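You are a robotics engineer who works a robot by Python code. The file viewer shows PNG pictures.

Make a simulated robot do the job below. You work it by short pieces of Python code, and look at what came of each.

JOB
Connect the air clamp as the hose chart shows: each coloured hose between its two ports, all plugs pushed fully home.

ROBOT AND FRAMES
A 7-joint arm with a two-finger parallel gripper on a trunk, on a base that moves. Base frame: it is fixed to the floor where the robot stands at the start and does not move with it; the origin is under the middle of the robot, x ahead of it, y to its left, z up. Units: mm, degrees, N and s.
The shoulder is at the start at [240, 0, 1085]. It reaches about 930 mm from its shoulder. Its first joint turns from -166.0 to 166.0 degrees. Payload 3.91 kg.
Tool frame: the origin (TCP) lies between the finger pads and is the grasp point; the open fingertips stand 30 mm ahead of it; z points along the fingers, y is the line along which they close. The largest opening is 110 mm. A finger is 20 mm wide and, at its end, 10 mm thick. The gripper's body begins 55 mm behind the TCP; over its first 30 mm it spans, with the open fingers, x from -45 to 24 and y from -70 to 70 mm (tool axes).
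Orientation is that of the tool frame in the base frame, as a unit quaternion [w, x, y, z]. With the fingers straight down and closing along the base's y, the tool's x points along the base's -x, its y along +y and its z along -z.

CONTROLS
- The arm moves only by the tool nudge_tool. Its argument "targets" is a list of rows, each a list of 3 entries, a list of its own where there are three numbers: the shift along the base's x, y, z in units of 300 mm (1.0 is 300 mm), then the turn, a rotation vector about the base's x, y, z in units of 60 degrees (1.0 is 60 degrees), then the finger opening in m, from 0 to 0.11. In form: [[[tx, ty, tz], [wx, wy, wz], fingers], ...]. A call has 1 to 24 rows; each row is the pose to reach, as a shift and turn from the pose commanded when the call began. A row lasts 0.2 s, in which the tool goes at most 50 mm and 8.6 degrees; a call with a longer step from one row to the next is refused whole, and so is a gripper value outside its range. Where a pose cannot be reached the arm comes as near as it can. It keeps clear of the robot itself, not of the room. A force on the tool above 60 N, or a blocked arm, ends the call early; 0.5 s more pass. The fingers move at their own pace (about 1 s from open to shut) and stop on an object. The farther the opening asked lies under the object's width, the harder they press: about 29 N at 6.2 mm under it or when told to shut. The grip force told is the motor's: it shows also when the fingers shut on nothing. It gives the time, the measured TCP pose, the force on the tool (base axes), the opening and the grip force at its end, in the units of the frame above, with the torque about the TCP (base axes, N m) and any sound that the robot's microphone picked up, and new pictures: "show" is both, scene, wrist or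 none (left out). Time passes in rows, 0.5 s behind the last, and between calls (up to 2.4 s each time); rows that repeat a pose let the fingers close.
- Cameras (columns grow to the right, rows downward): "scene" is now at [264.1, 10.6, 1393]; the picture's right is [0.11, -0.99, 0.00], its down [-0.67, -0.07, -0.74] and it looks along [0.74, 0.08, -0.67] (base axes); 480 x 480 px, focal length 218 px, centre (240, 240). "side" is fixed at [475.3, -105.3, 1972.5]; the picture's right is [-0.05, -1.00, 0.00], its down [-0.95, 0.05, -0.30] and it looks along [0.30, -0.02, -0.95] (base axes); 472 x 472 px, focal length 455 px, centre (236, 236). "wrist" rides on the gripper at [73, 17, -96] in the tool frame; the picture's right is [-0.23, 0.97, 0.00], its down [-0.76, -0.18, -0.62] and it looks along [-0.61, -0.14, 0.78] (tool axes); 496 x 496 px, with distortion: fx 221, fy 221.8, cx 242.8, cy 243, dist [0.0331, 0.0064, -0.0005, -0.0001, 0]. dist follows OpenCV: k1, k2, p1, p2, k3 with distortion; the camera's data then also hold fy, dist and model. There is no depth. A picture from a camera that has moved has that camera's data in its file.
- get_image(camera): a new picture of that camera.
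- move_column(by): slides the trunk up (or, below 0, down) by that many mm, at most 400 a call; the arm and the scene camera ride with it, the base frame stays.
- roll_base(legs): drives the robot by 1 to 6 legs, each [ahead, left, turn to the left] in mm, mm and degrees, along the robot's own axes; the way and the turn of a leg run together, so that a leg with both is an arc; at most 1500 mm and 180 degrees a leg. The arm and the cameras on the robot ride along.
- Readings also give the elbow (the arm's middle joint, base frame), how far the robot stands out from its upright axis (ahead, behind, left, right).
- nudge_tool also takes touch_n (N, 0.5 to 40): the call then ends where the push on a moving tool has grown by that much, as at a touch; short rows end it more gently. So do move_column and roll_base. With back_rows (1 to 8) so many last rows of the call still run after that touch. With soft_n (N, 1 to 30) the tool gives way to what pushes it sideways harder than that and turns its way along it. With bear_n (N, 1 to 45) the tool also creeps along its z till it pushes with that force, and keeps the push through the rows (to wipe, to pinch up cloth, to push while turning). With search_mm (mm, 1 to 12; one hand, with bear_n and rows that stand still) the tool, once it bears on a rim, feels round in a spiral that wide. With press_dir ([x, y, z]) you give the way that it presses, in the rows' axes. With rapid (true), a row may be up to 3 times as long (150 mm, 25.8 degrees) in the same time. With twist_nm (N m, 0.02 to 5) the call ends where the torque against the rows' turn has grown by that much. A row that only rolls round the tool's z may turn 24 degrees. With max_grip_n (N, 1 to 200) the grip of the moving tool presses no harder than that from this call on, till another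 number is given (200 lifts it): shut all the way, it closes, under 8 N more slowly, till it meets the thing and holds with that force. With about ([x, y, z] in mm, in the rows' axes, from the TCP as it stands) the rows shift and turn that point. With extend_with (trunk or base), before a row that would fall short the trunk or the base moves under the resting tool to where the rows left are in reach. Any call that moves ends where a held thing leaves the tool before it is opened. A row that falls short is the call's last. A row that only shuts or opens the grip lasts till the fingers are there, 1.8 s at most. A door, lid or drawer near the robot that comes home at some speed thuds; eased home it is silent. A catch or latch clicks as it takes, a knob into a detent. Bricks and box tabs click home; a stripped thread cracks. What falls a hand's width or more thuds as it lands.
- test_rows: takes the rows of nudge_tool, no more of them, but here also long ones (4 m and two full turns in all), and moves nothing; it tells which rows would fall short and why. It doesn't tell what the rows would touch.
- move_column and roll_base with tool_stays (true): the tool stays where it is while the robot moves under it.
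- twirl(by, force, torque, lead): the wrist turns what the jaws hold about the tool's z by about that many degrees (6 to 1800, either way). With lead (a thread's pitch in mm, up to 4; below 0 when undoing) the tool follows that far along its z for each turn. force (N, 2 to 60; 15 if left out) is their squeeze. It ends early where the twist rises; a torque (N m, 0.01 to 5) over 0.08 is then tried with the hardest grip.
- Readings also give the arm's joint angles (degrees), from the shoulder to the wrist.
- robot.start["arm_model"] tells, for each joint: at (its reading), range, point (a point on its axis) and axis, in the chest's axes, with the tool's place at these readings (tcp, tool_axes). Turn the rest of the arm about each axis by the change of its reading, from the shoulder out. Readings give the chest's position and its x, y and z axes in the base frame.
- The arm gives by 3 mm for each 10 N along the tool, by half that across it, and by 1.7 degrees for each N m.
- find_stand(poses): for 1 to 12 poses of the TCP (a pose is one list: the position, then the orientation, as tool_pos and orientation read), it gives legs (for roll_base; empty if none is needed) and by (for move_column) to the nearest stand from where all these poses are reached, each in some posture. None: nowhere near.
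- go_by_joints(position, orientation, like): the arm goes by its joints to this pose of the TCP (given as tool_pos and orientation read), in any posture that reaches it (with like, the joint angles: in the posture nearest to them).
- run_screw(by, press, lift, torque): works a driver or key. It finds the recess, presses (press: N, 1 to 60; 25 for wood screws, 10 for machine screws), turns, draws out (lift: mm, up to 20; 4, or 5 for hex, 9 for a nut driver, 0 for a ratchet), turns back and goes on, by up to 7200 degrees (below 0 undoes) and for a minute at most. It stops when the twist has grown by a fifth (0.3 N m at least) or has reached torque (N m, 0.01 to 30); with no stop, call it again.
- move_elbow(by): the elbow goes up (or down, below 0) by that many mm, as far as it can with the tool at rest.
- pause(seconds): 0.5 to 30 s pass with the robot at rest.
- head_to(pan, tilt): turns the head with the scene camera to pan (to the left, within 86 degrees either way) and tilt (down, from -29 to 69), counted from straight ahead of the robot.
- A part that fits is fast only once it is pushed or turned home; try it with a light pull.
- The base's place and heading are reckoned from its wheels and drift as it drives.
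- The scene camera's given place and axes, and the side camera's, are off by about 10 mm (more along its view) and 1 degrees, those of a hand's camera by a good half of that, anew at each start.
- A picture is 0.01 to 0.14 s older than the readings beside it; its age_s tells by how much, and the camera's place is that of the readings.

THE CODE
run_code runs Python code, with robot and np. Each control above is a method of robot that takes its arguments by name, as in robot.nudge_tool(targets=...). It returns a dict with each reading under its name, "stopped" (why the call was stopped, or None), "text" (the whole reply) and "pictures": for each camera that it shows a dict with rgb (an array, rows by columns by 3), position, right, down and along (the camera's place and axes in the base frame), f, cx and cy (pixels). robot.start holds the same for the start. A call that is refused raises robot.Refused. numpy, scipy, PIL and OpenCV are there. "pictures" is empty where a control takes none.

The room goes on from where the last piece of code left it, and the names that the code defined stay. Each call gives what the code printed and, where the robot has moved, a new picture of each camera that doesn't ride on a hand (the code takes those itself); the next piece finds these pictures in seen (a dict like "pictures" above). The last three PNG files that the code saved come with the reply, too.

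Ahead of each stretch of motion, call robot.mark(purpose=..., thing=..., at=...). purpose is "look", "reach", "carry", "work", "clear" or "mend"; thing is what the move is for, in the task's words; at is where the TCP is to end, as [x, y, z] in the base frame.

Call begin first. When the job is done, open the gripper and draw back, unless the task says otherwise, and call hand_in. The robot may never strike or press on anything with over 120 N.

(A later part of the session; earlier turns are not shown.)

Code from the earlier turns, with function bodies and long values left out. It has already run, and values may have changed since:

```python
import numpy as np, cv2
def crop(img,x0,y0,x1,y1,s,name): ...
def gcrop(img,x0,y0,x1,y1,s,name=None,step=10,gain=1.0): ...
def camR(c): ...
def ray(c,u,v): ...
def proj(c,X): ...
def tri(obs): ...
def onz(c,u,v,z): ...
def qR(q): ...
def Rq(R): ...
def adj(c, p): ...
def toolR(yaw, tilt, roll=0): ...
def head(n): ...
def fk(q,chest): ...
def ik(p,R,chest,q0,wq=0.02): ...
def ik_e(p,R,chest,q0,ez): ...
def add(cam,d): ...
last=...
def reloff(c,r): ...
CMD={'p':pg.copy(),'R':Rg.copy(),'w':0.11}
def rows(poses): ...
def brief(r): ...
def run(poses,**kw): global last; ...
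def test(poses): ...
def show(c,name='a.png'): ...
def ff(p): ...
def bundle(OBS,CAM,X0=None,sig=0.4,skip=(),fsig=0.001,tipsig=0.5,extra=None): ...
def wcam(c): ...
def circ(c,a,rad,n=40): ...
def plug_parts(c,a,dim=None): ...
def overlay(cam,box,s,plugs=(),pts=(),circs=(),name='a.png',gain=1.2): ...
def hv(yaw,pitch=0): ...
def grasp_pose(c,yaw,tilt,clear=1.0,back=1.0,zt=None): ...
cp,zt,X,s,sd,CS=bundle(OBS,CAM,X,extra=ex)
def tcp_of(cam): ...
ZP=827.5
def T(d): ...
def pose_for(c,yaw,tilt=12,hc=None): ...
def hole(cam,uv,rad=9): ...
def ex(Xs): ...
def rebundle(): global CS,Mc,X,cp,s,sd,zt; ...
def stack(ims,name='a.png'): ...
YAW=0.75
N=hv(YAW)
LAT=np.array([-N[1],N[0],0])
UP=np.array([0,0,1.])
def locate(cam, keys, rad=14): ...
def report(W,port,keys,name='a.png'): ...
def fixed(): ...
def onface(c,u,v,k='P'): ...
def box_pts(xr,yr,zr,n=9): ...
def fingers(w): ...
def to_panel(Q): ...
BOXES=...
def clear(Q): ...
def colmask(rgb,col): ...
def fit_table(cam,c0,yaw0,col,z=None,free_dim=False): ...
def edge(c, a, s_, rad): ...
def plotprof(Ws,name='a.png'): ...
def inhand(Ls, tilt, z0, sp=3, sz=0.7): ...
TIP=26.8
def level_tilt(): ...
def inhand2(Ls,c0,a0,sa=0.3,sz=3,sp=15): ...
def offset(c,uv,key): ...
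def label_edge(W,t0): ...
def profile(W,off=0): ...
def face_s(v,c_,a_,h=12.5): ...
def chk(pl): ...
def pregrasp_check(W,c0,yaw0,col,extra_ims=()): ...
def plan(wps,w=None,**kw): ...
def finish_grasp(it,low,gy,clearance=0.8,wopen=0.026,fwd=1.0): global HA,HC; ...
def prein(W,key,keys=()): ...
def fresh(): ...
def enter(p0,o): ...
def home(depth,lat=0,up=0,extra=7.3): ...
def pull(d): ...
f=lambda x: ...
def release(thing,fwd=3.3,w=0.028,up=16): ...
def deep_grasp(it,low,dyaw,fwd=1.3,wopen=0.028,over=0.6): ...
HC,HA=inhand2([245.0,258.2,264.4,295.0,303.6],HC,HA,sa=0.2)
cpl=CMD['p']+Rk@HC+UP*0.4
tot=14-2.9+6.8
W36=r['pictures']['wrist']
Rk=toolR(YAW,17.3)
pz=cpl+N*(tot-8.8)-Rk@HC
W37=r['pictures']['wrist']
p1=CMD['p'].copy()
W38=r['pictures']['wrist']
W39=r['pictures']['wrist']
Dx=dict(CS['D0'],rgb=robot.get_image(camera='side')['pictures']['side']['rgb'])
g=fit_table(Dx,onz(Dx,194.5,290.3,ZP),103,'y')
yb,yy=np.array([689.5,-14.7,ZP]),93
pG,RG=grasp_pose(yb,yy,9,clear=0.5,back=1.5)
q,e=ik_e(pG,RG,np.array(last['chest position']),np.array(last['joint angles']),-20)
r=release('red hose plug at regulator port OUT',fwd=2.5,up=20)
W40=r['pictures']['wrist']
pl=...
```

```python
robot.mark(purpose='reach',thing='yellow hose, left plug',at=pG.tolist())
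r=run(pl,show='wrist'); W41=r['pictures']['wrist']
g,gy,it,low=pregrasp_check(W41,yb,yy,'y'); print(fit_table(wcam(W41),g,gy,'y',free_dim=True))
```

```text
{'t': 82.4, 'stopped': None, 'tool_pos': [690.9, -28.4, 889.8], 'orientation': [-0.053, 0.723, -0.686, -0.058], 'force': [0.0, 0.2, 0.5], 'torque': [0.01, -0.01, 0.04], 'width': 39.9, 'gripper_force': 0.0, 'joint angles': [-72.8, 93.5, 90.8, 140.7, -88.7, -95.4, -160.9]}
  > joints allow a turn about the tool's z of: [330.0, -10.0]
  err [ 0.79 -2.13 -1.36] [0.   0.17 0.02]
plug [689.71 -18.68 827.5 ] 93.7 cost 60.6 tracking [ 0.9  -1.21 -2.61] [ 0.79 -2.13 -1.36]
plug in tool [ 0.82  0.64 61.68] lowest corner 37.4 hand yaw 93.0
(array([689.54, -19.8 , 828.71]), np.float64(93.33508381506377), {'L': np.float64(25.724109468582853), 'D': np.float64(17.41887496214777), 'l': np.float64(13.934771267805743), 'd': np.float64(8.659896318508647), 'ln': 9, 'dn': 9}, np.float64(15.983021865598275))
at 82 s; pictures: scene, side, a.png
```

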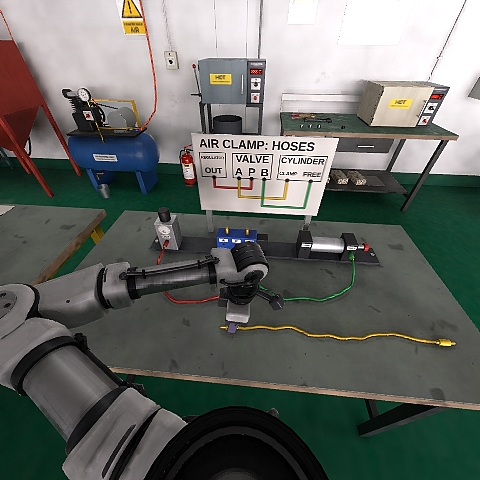

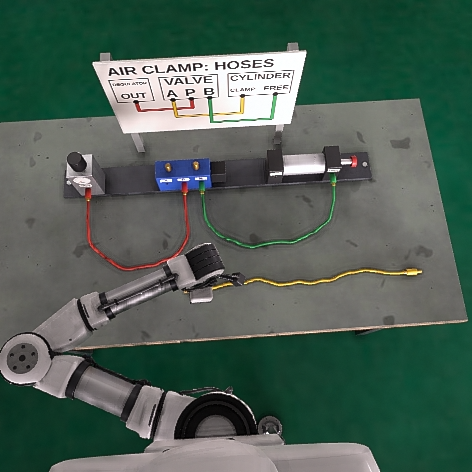

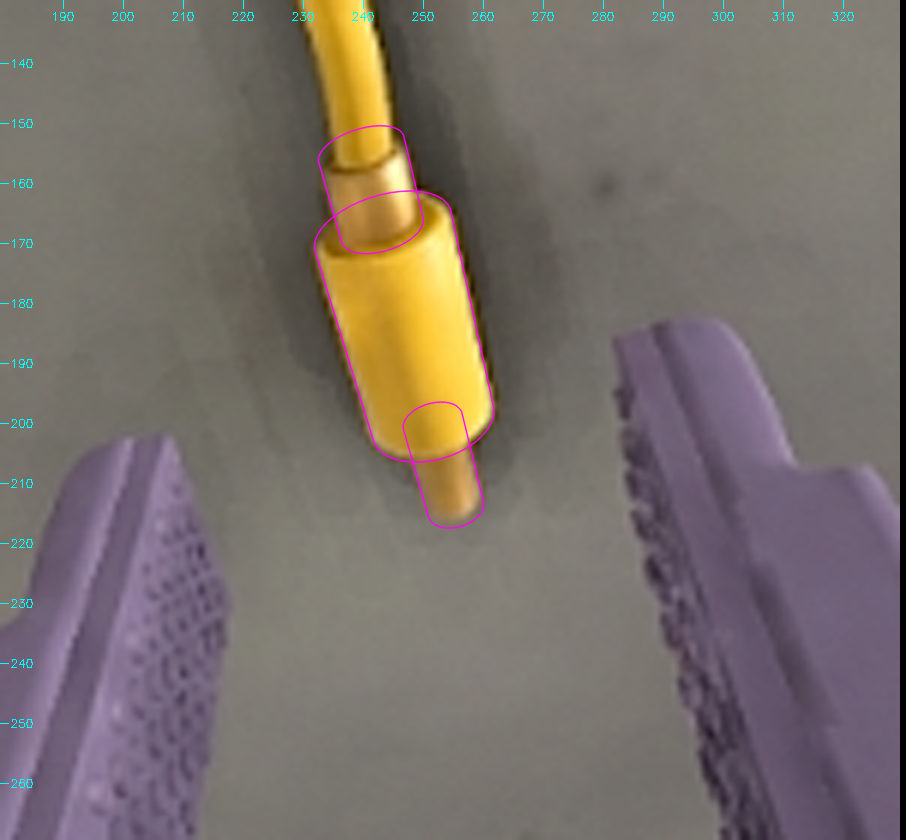

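```python
def grasp2(g,gy,col,tilt=9,fwd=2.0,wopen=0.028):
    pG,RG=grasp_pose(g,gy,tilt,clear=0.6,back=fwd)
    r=run(plan([(pG-RG[:,2]*9+UP*0.8,RG,wopen)],vmax=25),show='wrist'); W=r['pictures']['wrist']
    g,gy2,it,low=pregrasp_check(W,g,gy,col)
    R_=CMD['R'].copy(); pa=CMD['p'].copy()
    dx=it[0]+fwd; dz=(low-0.6+dx*R_[2,0])/(-R_[2,2]); p=pa+R_@[dx,it[1],dz]
    r=run([(pa+R_@[dx*.8,it[1],dz*.45],R_,wopen),(pa+R_@[dx,it[1],dz*.8],R_,wopen),(p,R_,wopen)],touch_n=5)
    if r['stopped']: CMD['R']=R_.copy(); p=p+UP*0.5; CMD['p']=p.copy()
    r=run([(p,R_,0.0),(p,R_,0.0)],show='wrist'); W=r['pictures']['wrist']
    pt,Rt=tcp_of(wcam(W)); z0=(pt[2]-ZP)/(-Rt[2,2]); zp=it[2]-dz-fwd*np.tan(np.radians(tilt)); print('z0 camera',z0,'planned',zp)
    plotprof([W],'b.png'); gcrop(W['rgb'],200,160,300,270,8,'c.png')
    return W,(z0+zp)/2
W42,z0=grasp2(g,gy,'y')
```

```text
{'t': 83.3, 'stopped': None, 'tool_pos': [691.0, -26.0, 861.4], 'orientation': [-0.053, 0.726, -0.684, -0.057], 'force': [0.2, -0.1, 0.1], 'torque': [0.01, 0.02, 0.0], 'width': 27.7, 'gripper_force': 0.2, 'joint angles': [-72.7, 92.2, 95.8, 140.3, -84.2, -93.2, -161.2]}
  > joints allow a turn about the tool's z of: [330.0, -10.0]
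  err [ 0.82 -0.09 -0.04] [-0.08  0.05 -0.31]
plug [688.65 -18.42 827.5 ] 93.0 cost 69.1 tracking [ 0.6   1.24 -0.9 ] [ 0.82 -0.09 -0.04]
plug in tool [-1.16  1.64 33.63] lowest corner 9.4 hand yaw 93.4
{'t': 84.3, 'stopped': None, 'tool_pos': [688.9, -25.3, 854.0], 'orientation': [-0.053, 0.726, -0.684, -0.057], 'force': [0.6, 0.3, -0.4], 'torque': [0.0, -0.01, 0.0], 'width': 27.7, 'gripper_force': 0.1, 'joint angles': [-72.9, 91.7, 97.2, 140.5, -82.8, -92.8, -161.5]}
  > joints allow a turn about the tool's z of: [330.0, -10.0]
  err [0.39 0.18 1.36] [-0.08  0.05 -0.31]
{'t': 85.3, 'stopped': None, 'tool_pos': [688.7, -25.2, 853.9], 'orientation': [-0.053, 0.726, -0.684, -0.057], 'force': [-0.7, -0.5, 0.1], 'torque': [0.01, -0.01, 0.0], 'width': 13.7, 'gripper_force': 29.1, 'joint angles': [-72.9, 91.7, 97.2, 140.6, -82.7, -92.8, -161.5]}
  > mean force: [0.12, 0.14, -0.01]
  > joints allow a turn about the tool's z of: [330.0, -10.0]
  err [0.19 0.28 1.26] [-0.08  0.05 -0.31]
z0 camera 25.230443590861906 planned 24.54418443399991
at 85 s; pictures: scene, side, a.png, b.png, c.png
```

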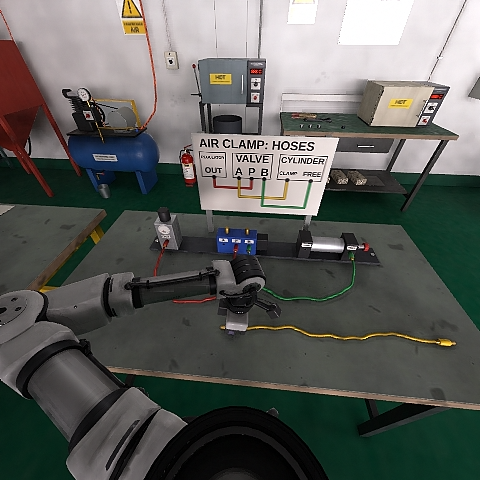

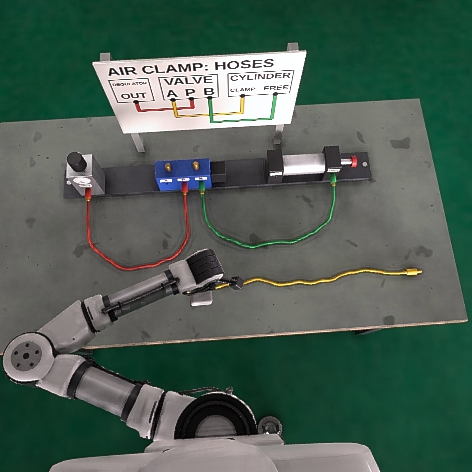

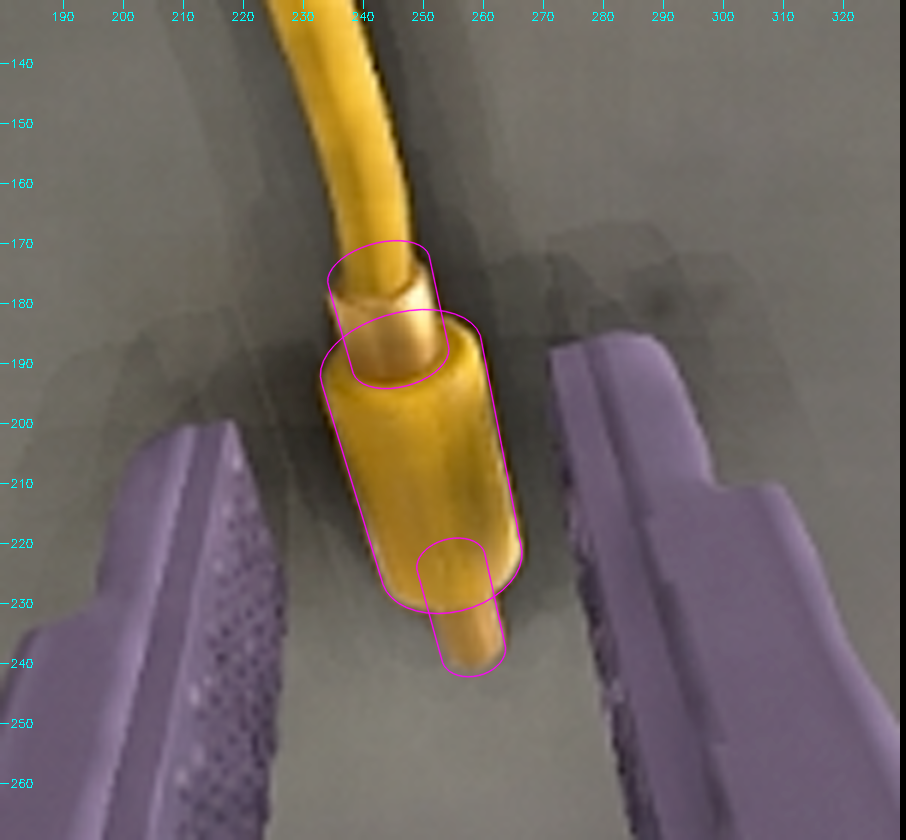

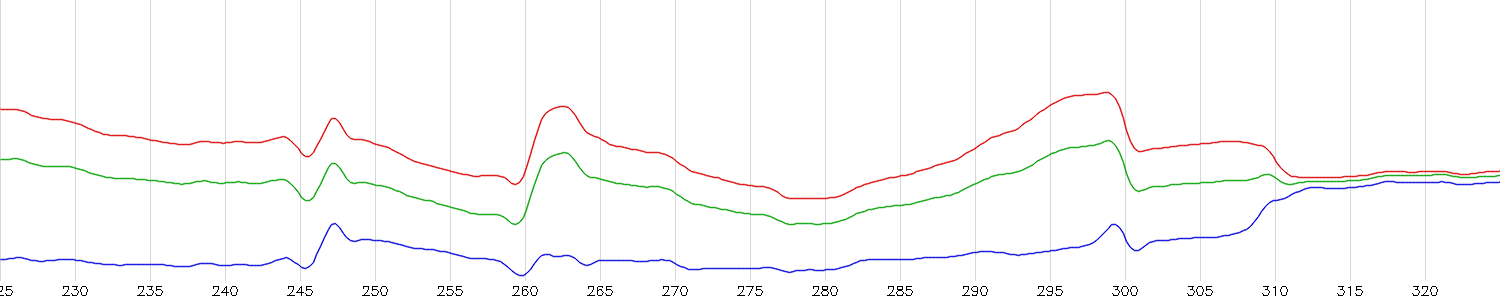

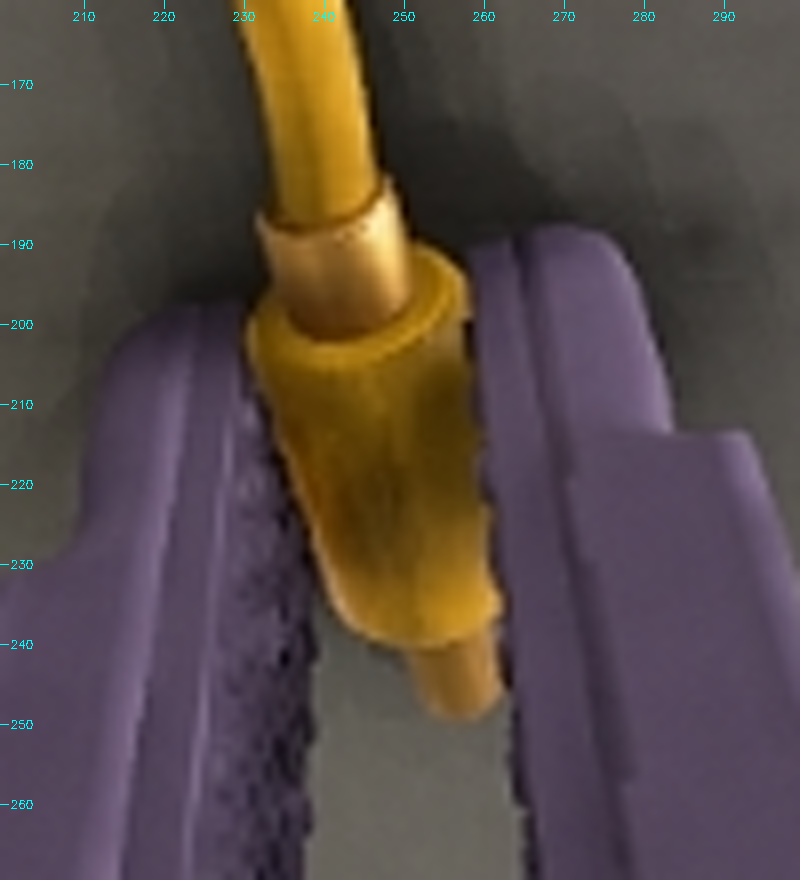

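```python
HC,HA=inhand([247.2,260.2,None,299.9,310.0],9,z0+0.3,sp=1); tl=level_tilt(); print(HC,HA,tl)
w1=pose_for([698,0,868],88,tl); w2=pose_for([765,50,915],54,tl); w3=pose_for([865,50,903],12,tl); w4=pose_for(X['A']-N*56+[0,1,3],2,tl); w5=pose_for(X['A']-N*(TIP+8),YAW,tl)
pl=plan([(*w1,0),(*w2,0),(*w3,0),(*w4,0),(*w5,0)],vmax=34); chk(pl); test(pl)
robot.mark(purpose='carry',thing='yellow hose plug to valve port A',at=pose_for(X['A']-N*13,YAW,tl)[0].tolist())
r=run(pl,show='wrist'); W43=r['pictures']['wrist']
c43=prein(W43,'A'); plotprof([W42,W43],'b.png')
```

```text
along,up,pitch [ 1.96 -0.03 -0.94] res [-0.13  0.24 -0.38  0.3  -0.01 -0.28] sd [0.54 0.61 0.5 ]
[-1.93  0.   25.52] [-0.98  0.    0.17] 9.939746743547834
[691. -18. 869.] body {} fing {} cam {}
[699.  -4. 896.] body {} fing {} cam {}
[710.  10. 911.] body {} fing {} cam {}
[724.  24. 924.] body {} fing {} cam {}
[739.  36. 934.] body {} fing {} cam {}
[754.  43. 939.] body {} fing {} cam {}
[769.  46. 940.] body {} fing {} cam {}
[784.  47. 939.] body {} fing {} cam {}
[799.  47. 938.] body {} fing {} cam {}
[816.  48. 935.] body {} fing {} cam {}
[834.  49. 932.] body {} fing {} cam {}
[854.  49. 929.] body {} fing {} cam {}
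[880.  46. 915.] body {} fing {'plugP': 24.3} cam {}
[909.  42. 901.] body {} fing {'plugP': 17.1} cam {}
[924.  42. 899.] body {} fing {'plugP': 16.0} cam {}
15 every row is in reach
{'t': 88.8, 'stopped': None, 'tool_pos': [923.0, 41.3, 899.0], 'orientation': [0.087, -0.008, 0.996, -0.001], 'force': [-0.6, -1.1, 0.8], 'torque': [-0.02, -0.02, 0.05], 'width': 13.7, 'gripper_force': 28.7, 'joint angles': [-63.0, 89.6, 88.4, 100.1, -83.8, -83.7, -38.4]}
  > joints allow a turn about the tool's z of: [210.0, -130.0]
  err [-1.21 -0.28 -0.45] [-0.19 -0.05  0.15]
tracking [-0.93  0.59  0.22] predicted hole px [258.38 254.78]
predicted port - tip [ 8.92 -0.65 -0.23]
at 89 s; pictures: scene, side, a.png, b.png
```

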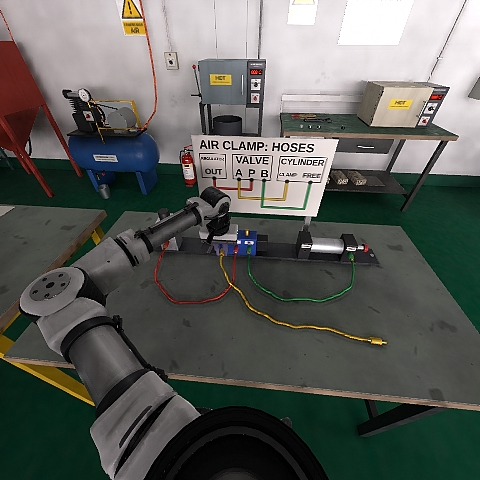

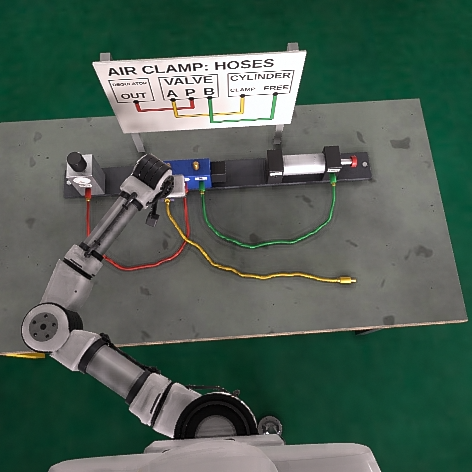

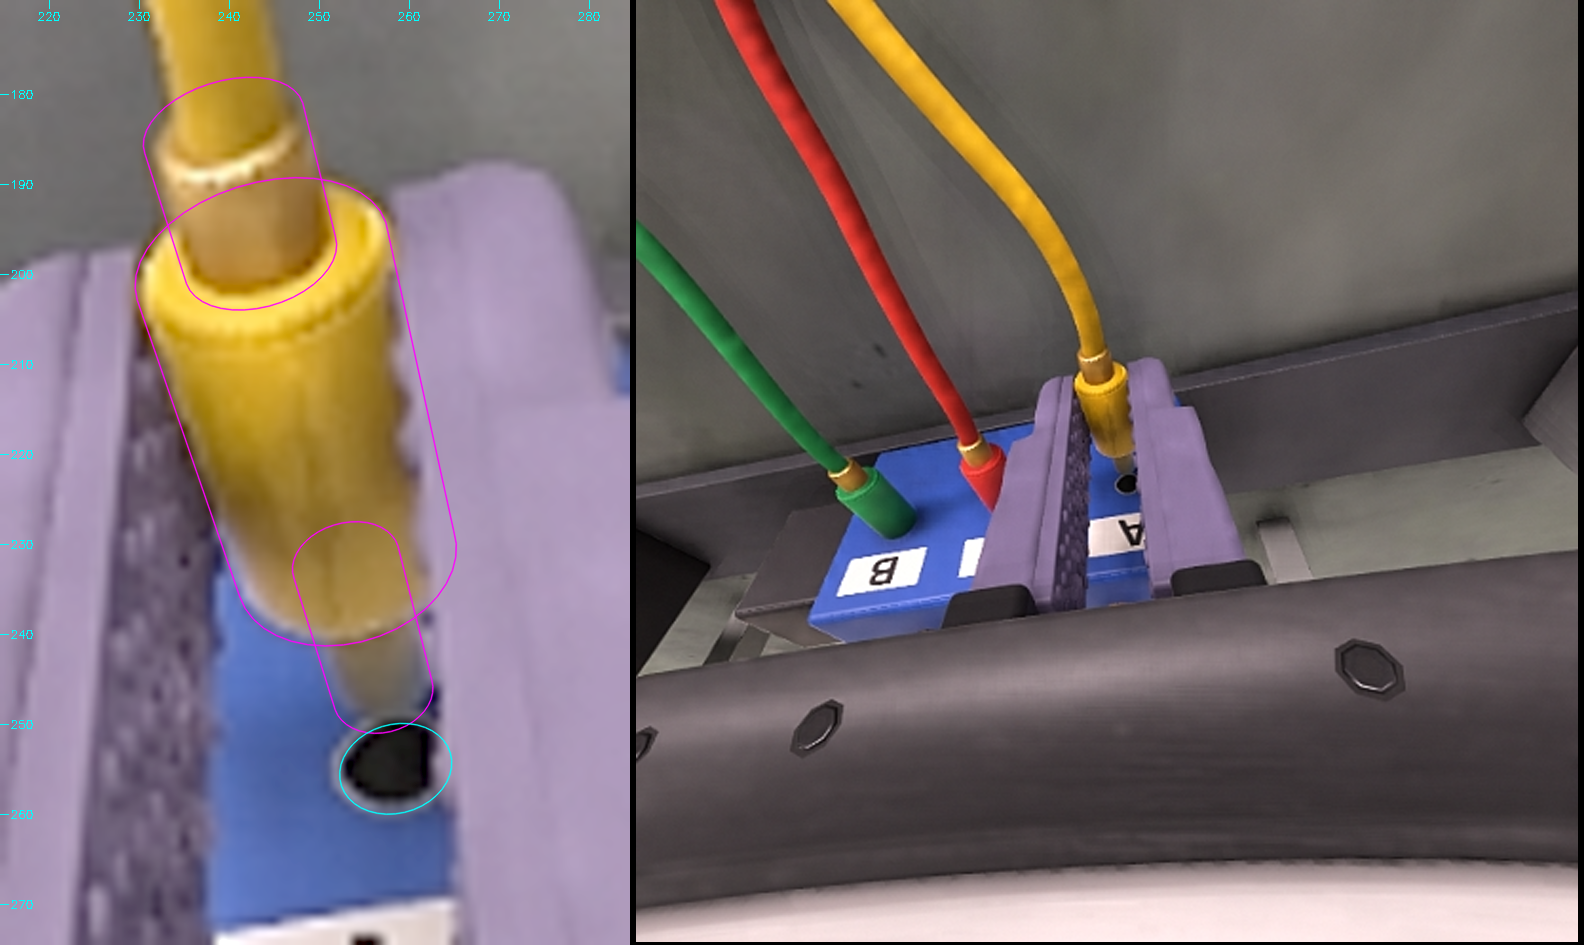

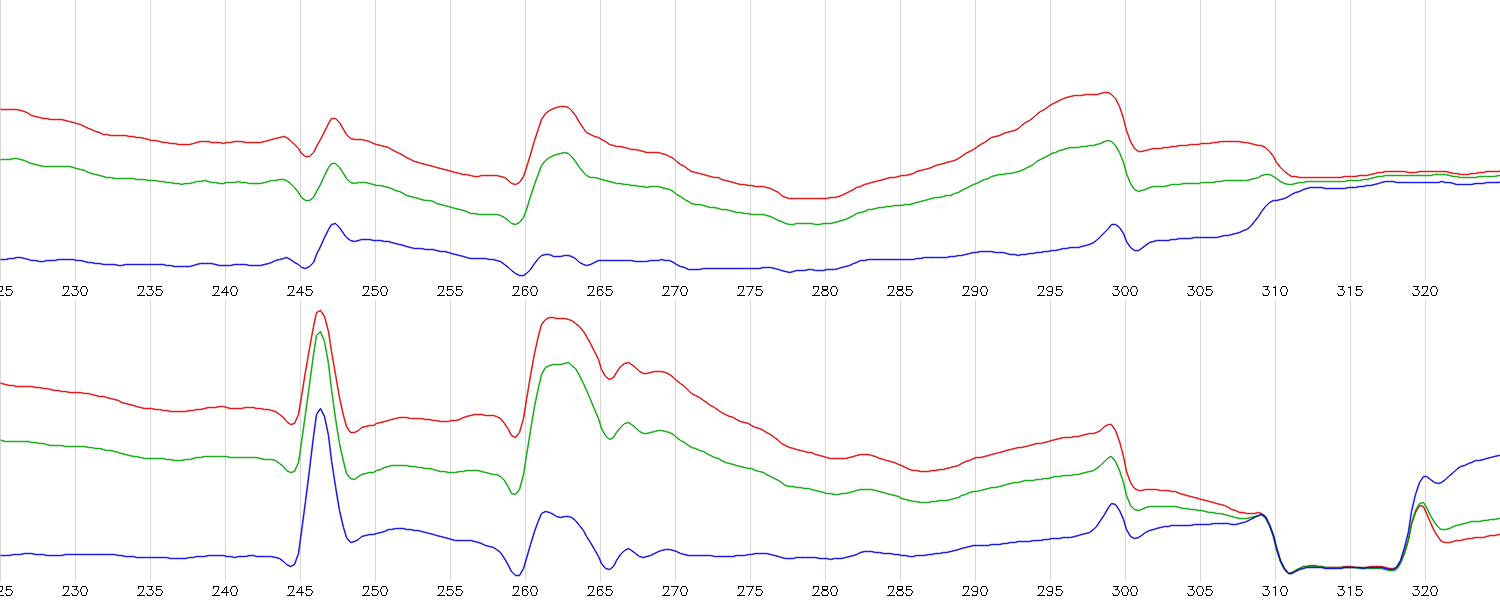

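```python
HC,HA=inhand2([246.3,260.0,265.6,299.9,310.1],HC,HA,sa=0.2); print(HC,HA,level_tilt())
o=offset(c43,(257.8,254.1),'A')
Rk=CMD['R'].copy(); p0=CMD['p']+LAT*o[1]+UP*(o[2]+0.2)
robot.mark(purpose='work',thing='yellow hose plug into valve port A',at=(p0+N*(o[0]+14)).tolist())
ds=[3]+list(np.arange(5.5,o[0]+5.8,1.5))
r=run([(p0+N*d,Rk,0) for d in ds],touch_n=8,show='wrist'); W44=r['pictures']['wrist']; print('commanded depth',ds[-1]-o[0])
c44=prein(W44,'A')
```

```text
along,up,pitch [-0.05 -0.1   0.61] res [ 0.21 -0.01  0.   -0.51  0.33 -0.07 -0.01  0.01] sd [0.2  0.24 0.36]
[-1.87  0.   25.61] [-0.99  0.    0.16] 9.32851411918661
port [965.32  41.77 873.98] port - tip (along,lat,up) [ 8.96 -0.99 -1.09] axis yaw,pitch [0.85 0.63]
{'t': 90.7, 'stopped': "stopped in row 7: the force on the tool changed by as much as was asked; the commanded pose now lies on the row's line, as far along as the tool got", 'tool_pos': [932.8, 40.8, 898.2], 'orientation': [0.083, -0.008, 0.997, -0.002], 'force': [-1.3, 0.4, -0.1], 'torque': [0.0, 0.01, 0.01], 'width': 13.7, 'gripper_force': 29.0, 'joint angles': [-61.6, 89.2, 88.4, 97.9, -83.8, -84.0, -37.6]}
  > joints allow a turn about the tool's z of: [210.0, -140.0]
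  > stopped in row 7: the force on the tool changed by as much as was asked; the commanded pose now lies on the row's line, as far along as the tool got
  err [-5.92  0.03 -0.36] [-0.31  0.42  0.14]
commanded depth 5.536682875696078
tracking [-0.17 -0.57 -0.83] predicted hole px [259.36 248.63]
predicted port - tip [-0.19  1.38  2.12]
at 91 s; pictures: scene, side, a.png
```

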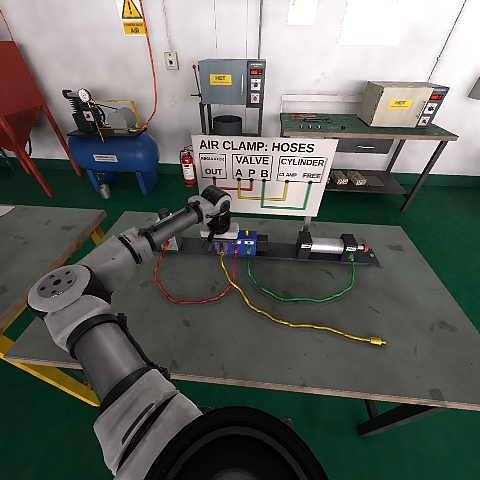

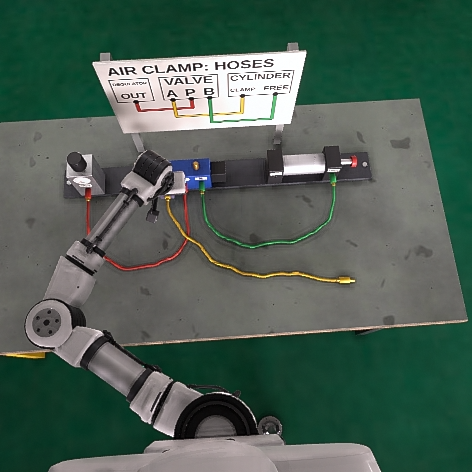

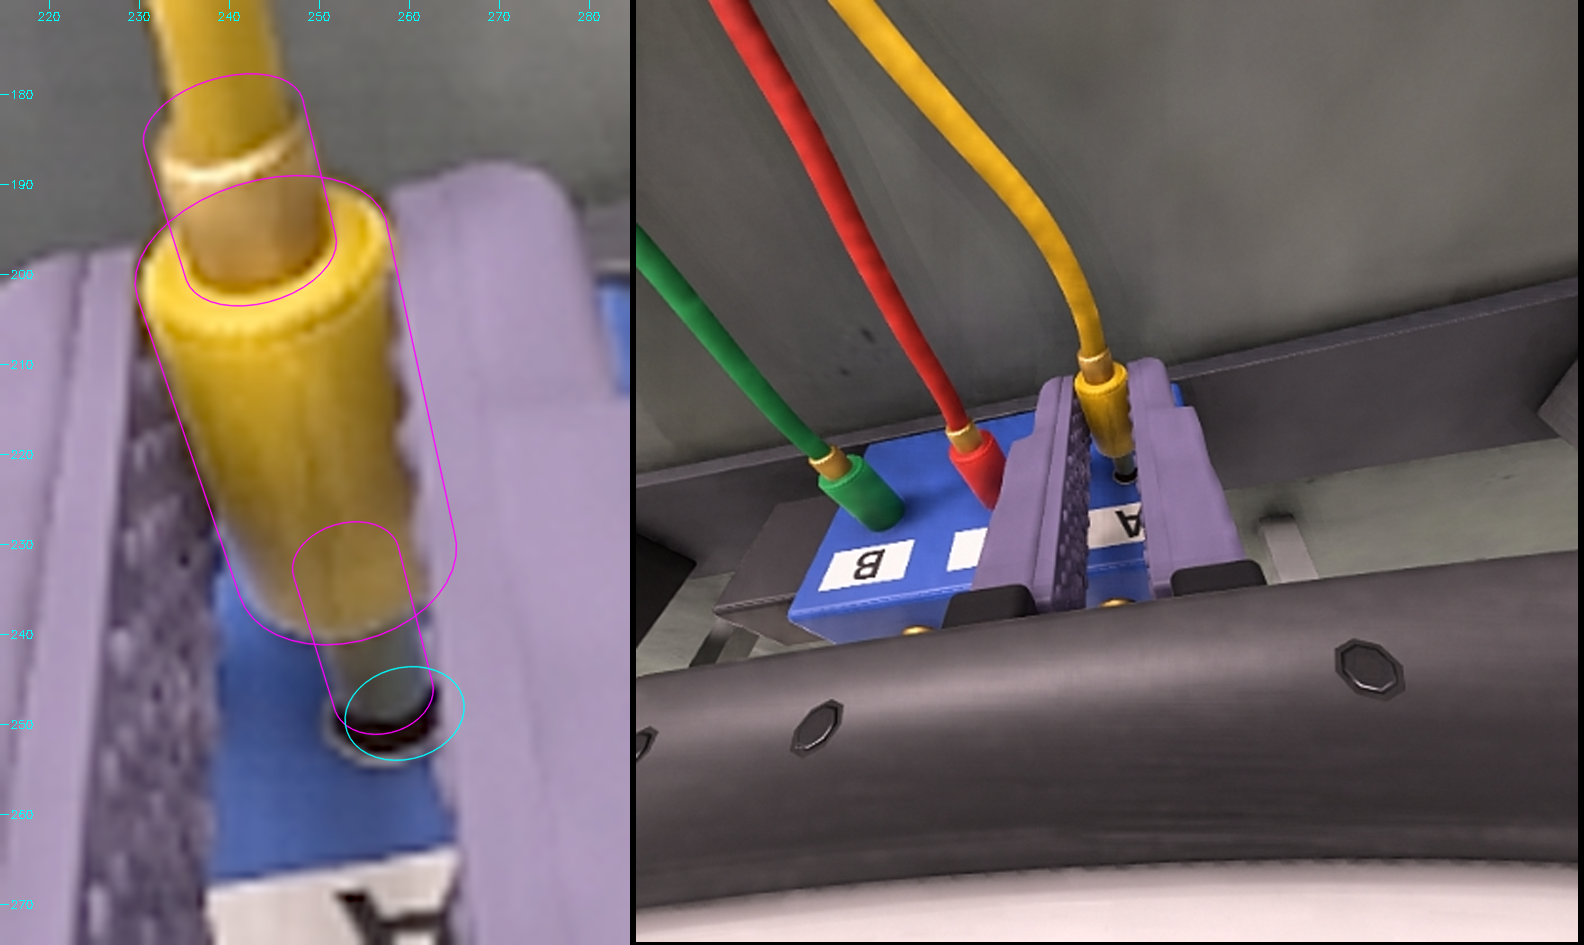

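```python
CMD['R']=Rk.copy()
W45=fresh(); c45=wcam(W45); pt,Rt=tcp_of(c45); tip=pt+Rt@(HC+HA*TIP)
print('picture shift',np.abs(W45['rgb'].astype(float)-W44['rgb']).mean())
o_,d_=ray(c45,257.2,249.0); hp=o_+d_*((tip-o_)@N)/(d_@N); d=hp-tip; print('hole - tip, face at the tip',d@LAT,d@UP)
robot.mark(purpose='mend',thing='yellow hose plug at the rim of valve port A',at=(CMD['p']+N*14).tolist())
pa=CMD['p'].copy(); p0=pa-N*1.2+LAT*(d@LAT)+UP*(d@UP)
pl=[(pa-N*1.2,Rk,0),(p0,Rk,0)]+[(p0+N*a,Rk,0) for a in [1.5,3,4.5,6]]
r=run(pl,touch_n=8,show='wrist'); W46=r['pictures']['wrist']
c46=prein(W46,'A')
```

```text
picture shift 10.988447905827263
hole - tip, face at the tip -0.03829322805363418 1.940473665324248
{'t': 92.2, 'stopped': None, 'tool_pos': [935.5, 41.9, 899.6], 'orientation': [0.086, -0.008, 0.996, 0.0], 'force': [-4.4, -0.4, 0.2], 'torque': [0.0, 0.1, 0.02], 'width': 13.7, 'gripper_force': 28.7, 'joint angles': [-61.2, 89.2, 88.1, 97.3, -83.6, -84.1, -37.4]}
  > joints allow a turn about the tool's z of: [210.0, -140.0]
  err [-2.1   1.08 -0.54] [-0.08  0.07  0.16]
tracking [-3.3   0.91  0.37] predicted hole px [256.09 243.49]
predicted port - tip [-1.97 -0.17 -1.15]
at 92 s; pictures: scene, side, a.png
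```

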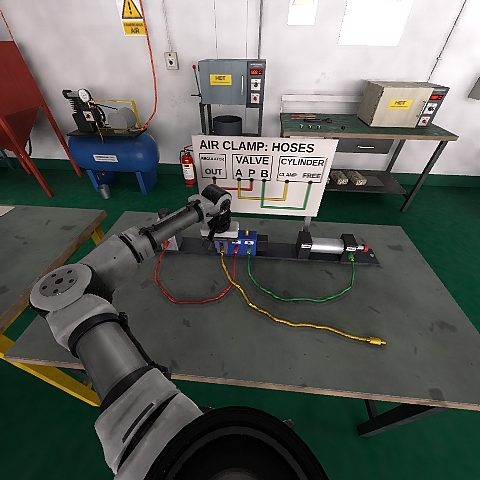

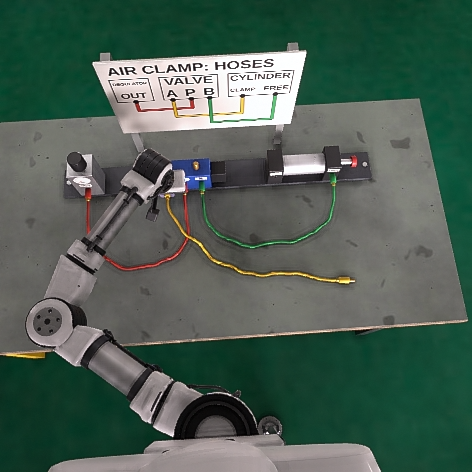

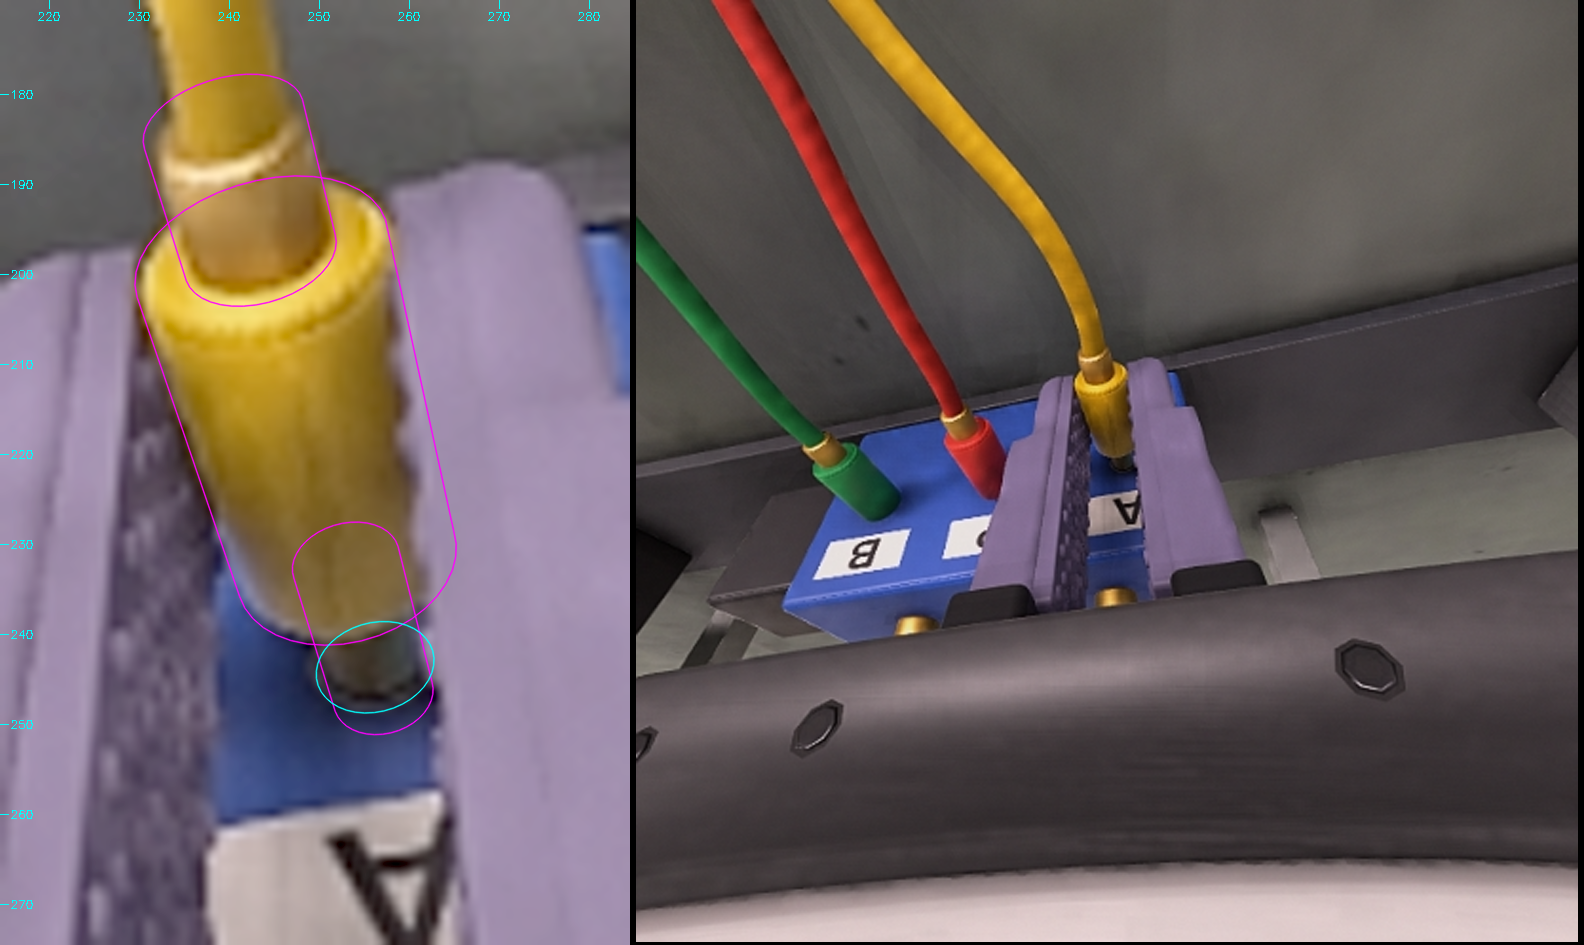

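```python
robot.mark(purpose='work',thing='yellow hose plug into valve port A',at=(CMD['p']+N*10.5).tolist())
r=home(3.4,extra=6.8); W47=r['pictures']['wrist']
c47=prein(W47,'A'); plotprof([W46,W47],'b.png')
```

```text
{'t': 94.5, 'stopped': None, 'tool_pos': [947.1, 41.3, 900.2], 'orientation': [0.073, -0.008, 0.997, 0.001], 'force': [-27.0, 0.6, 0.4], 'torque': [0.07, 0.61, 0.08], 'width': 13.7, 'gripper_force': 28.7, 'joint angles': [-58.8, 89.1, 87.9, 93.4, -84.4, -85.2, -35.7]}
  > joints allow a turn about the tool's z of: [200.0, -150.0]
  > heard: snap
  err [-7.9   0.25  0.06] [0.02 1.56 0.17]
tracking [-9.78  0.37  0.78] predicted hole px [253.83 232.46]
predicted port - tip [-12.33   0.29  -0.83]
at 95 s; pictures: scene, side, a.png, b.png
```

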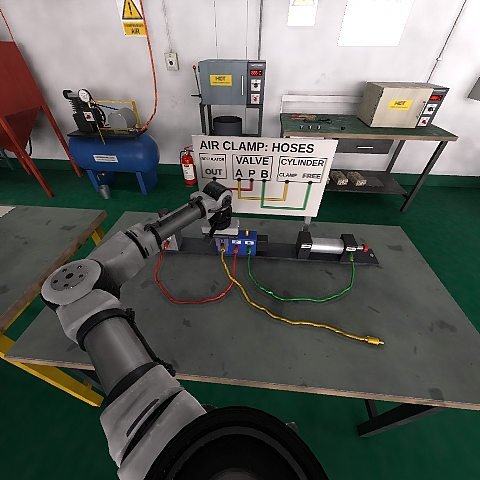

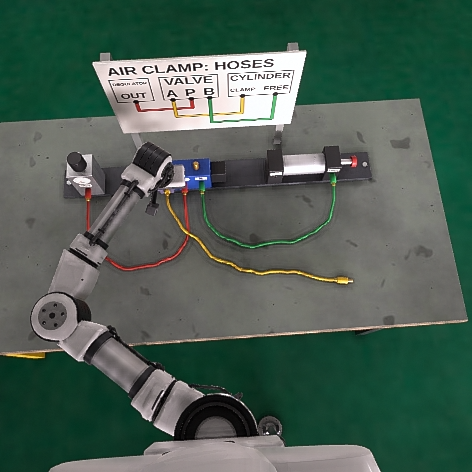

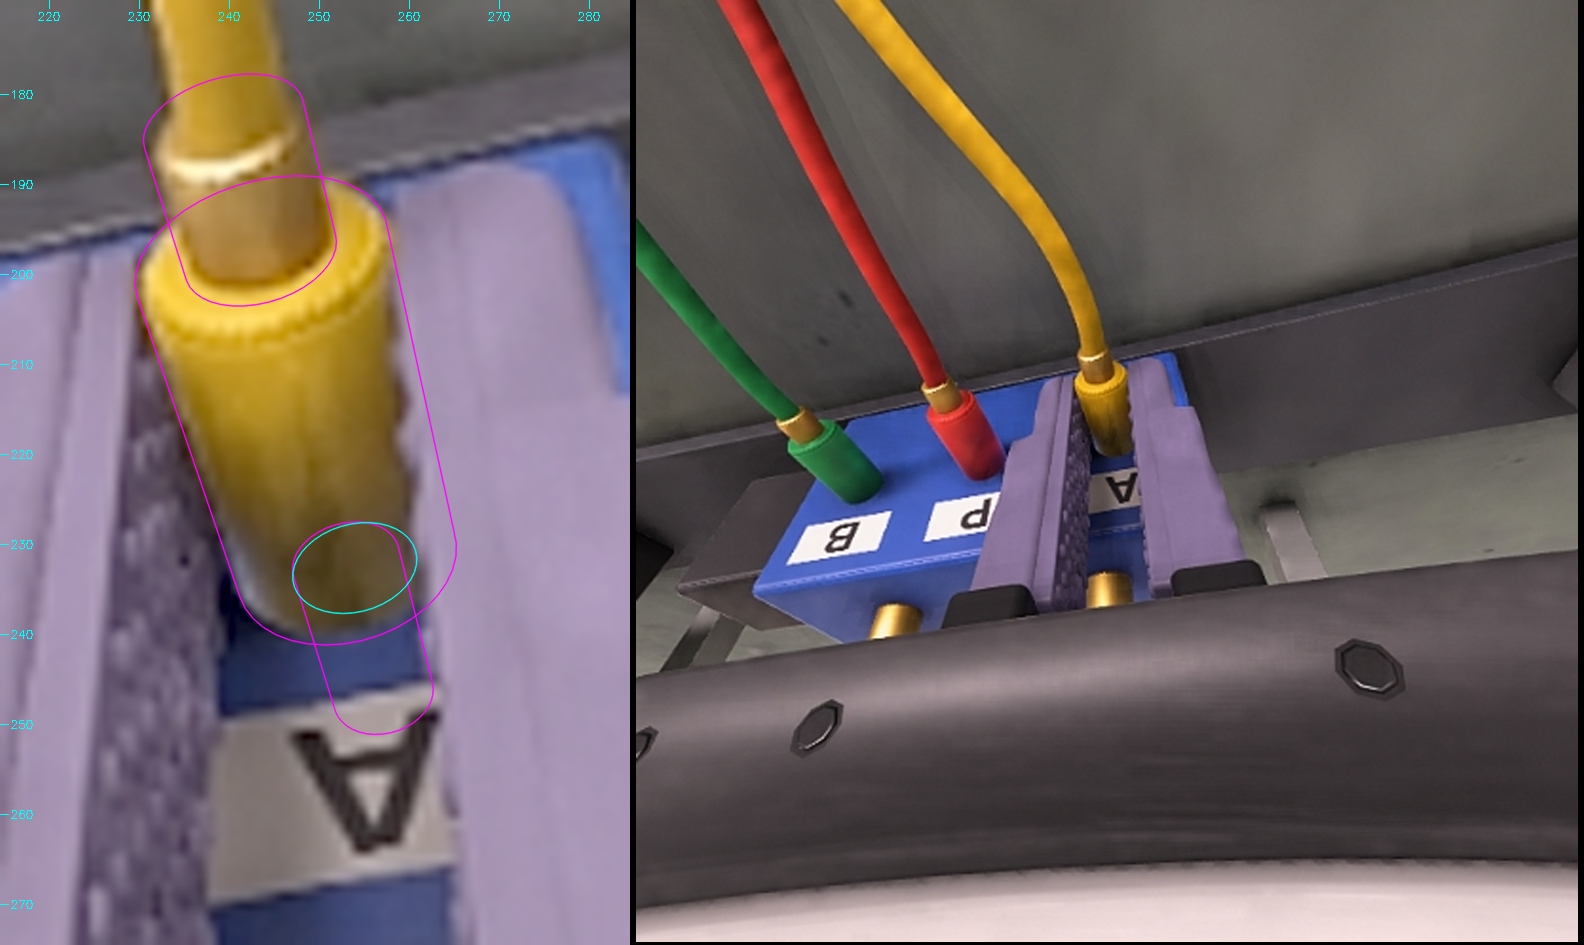

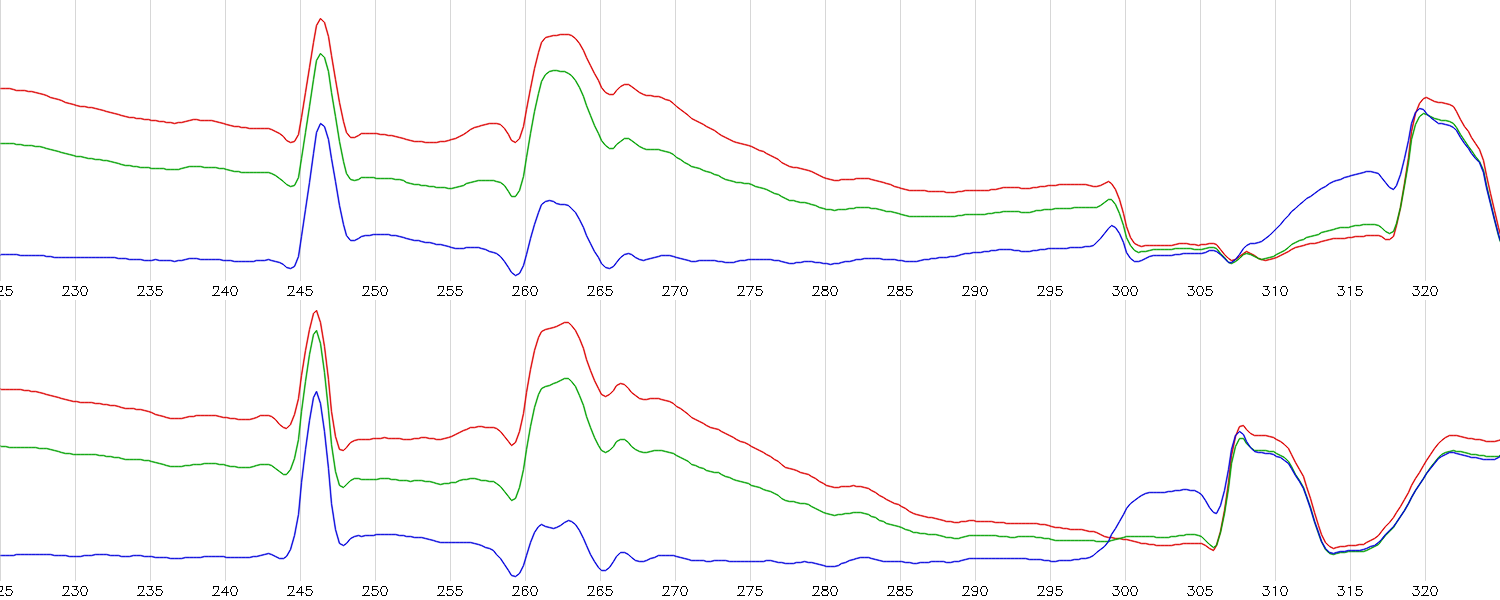

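```python
print('face at s',face_s(306.8,HC,HA))
r=pull(10.8); W48=r['pictures']['wrist']
plotprof([W47,W48],'b.png')
Dx=dict(CS['D0'],rgb=robot.get_image(camera='side')['pictures']['side']['rgb'])
g=fit_table(Dx,onz(Dx,343,280,ZP),-100,'y'); print(g)
overlay(Dx,(310,255,370,300),14,[(g[0],hv(g[1]))],name='a.png');
```

```text
face at s 12.742289795414033
{'t': 95.4, 'stopped': None, 'tool_pos': [945.9, 40.3, 899.8], 'orientation': [0.092, -0.009, 0.996, 0.0], 'force': [7.8, 0.7, 1.3], 'torque': [0.02, -0.21, 0.01], 'width': 13.7, 'gripper_force': 29.0, 'joint angles': [-60.3, 88.7, 87.7, 95.8, -82.8, -83.9, -36.8]}
  > joints allow a turn about the tool's z of: [200.0, -150.0]
  err [ 1.7  -0.61 -0.34] [-0.09 -0.62  0.28]
(array([ 694.07, -397.48,  827.5 ]), np.float64(-94.79854507133612), {'L': 25.5, 'D': 15, 'l': 14, 'd': 7.3, 'ln': 9, 'dn': 9}, np.float64(14.999521641323712))
at 95 s; pictures: scene, side, b.png, a.png
```

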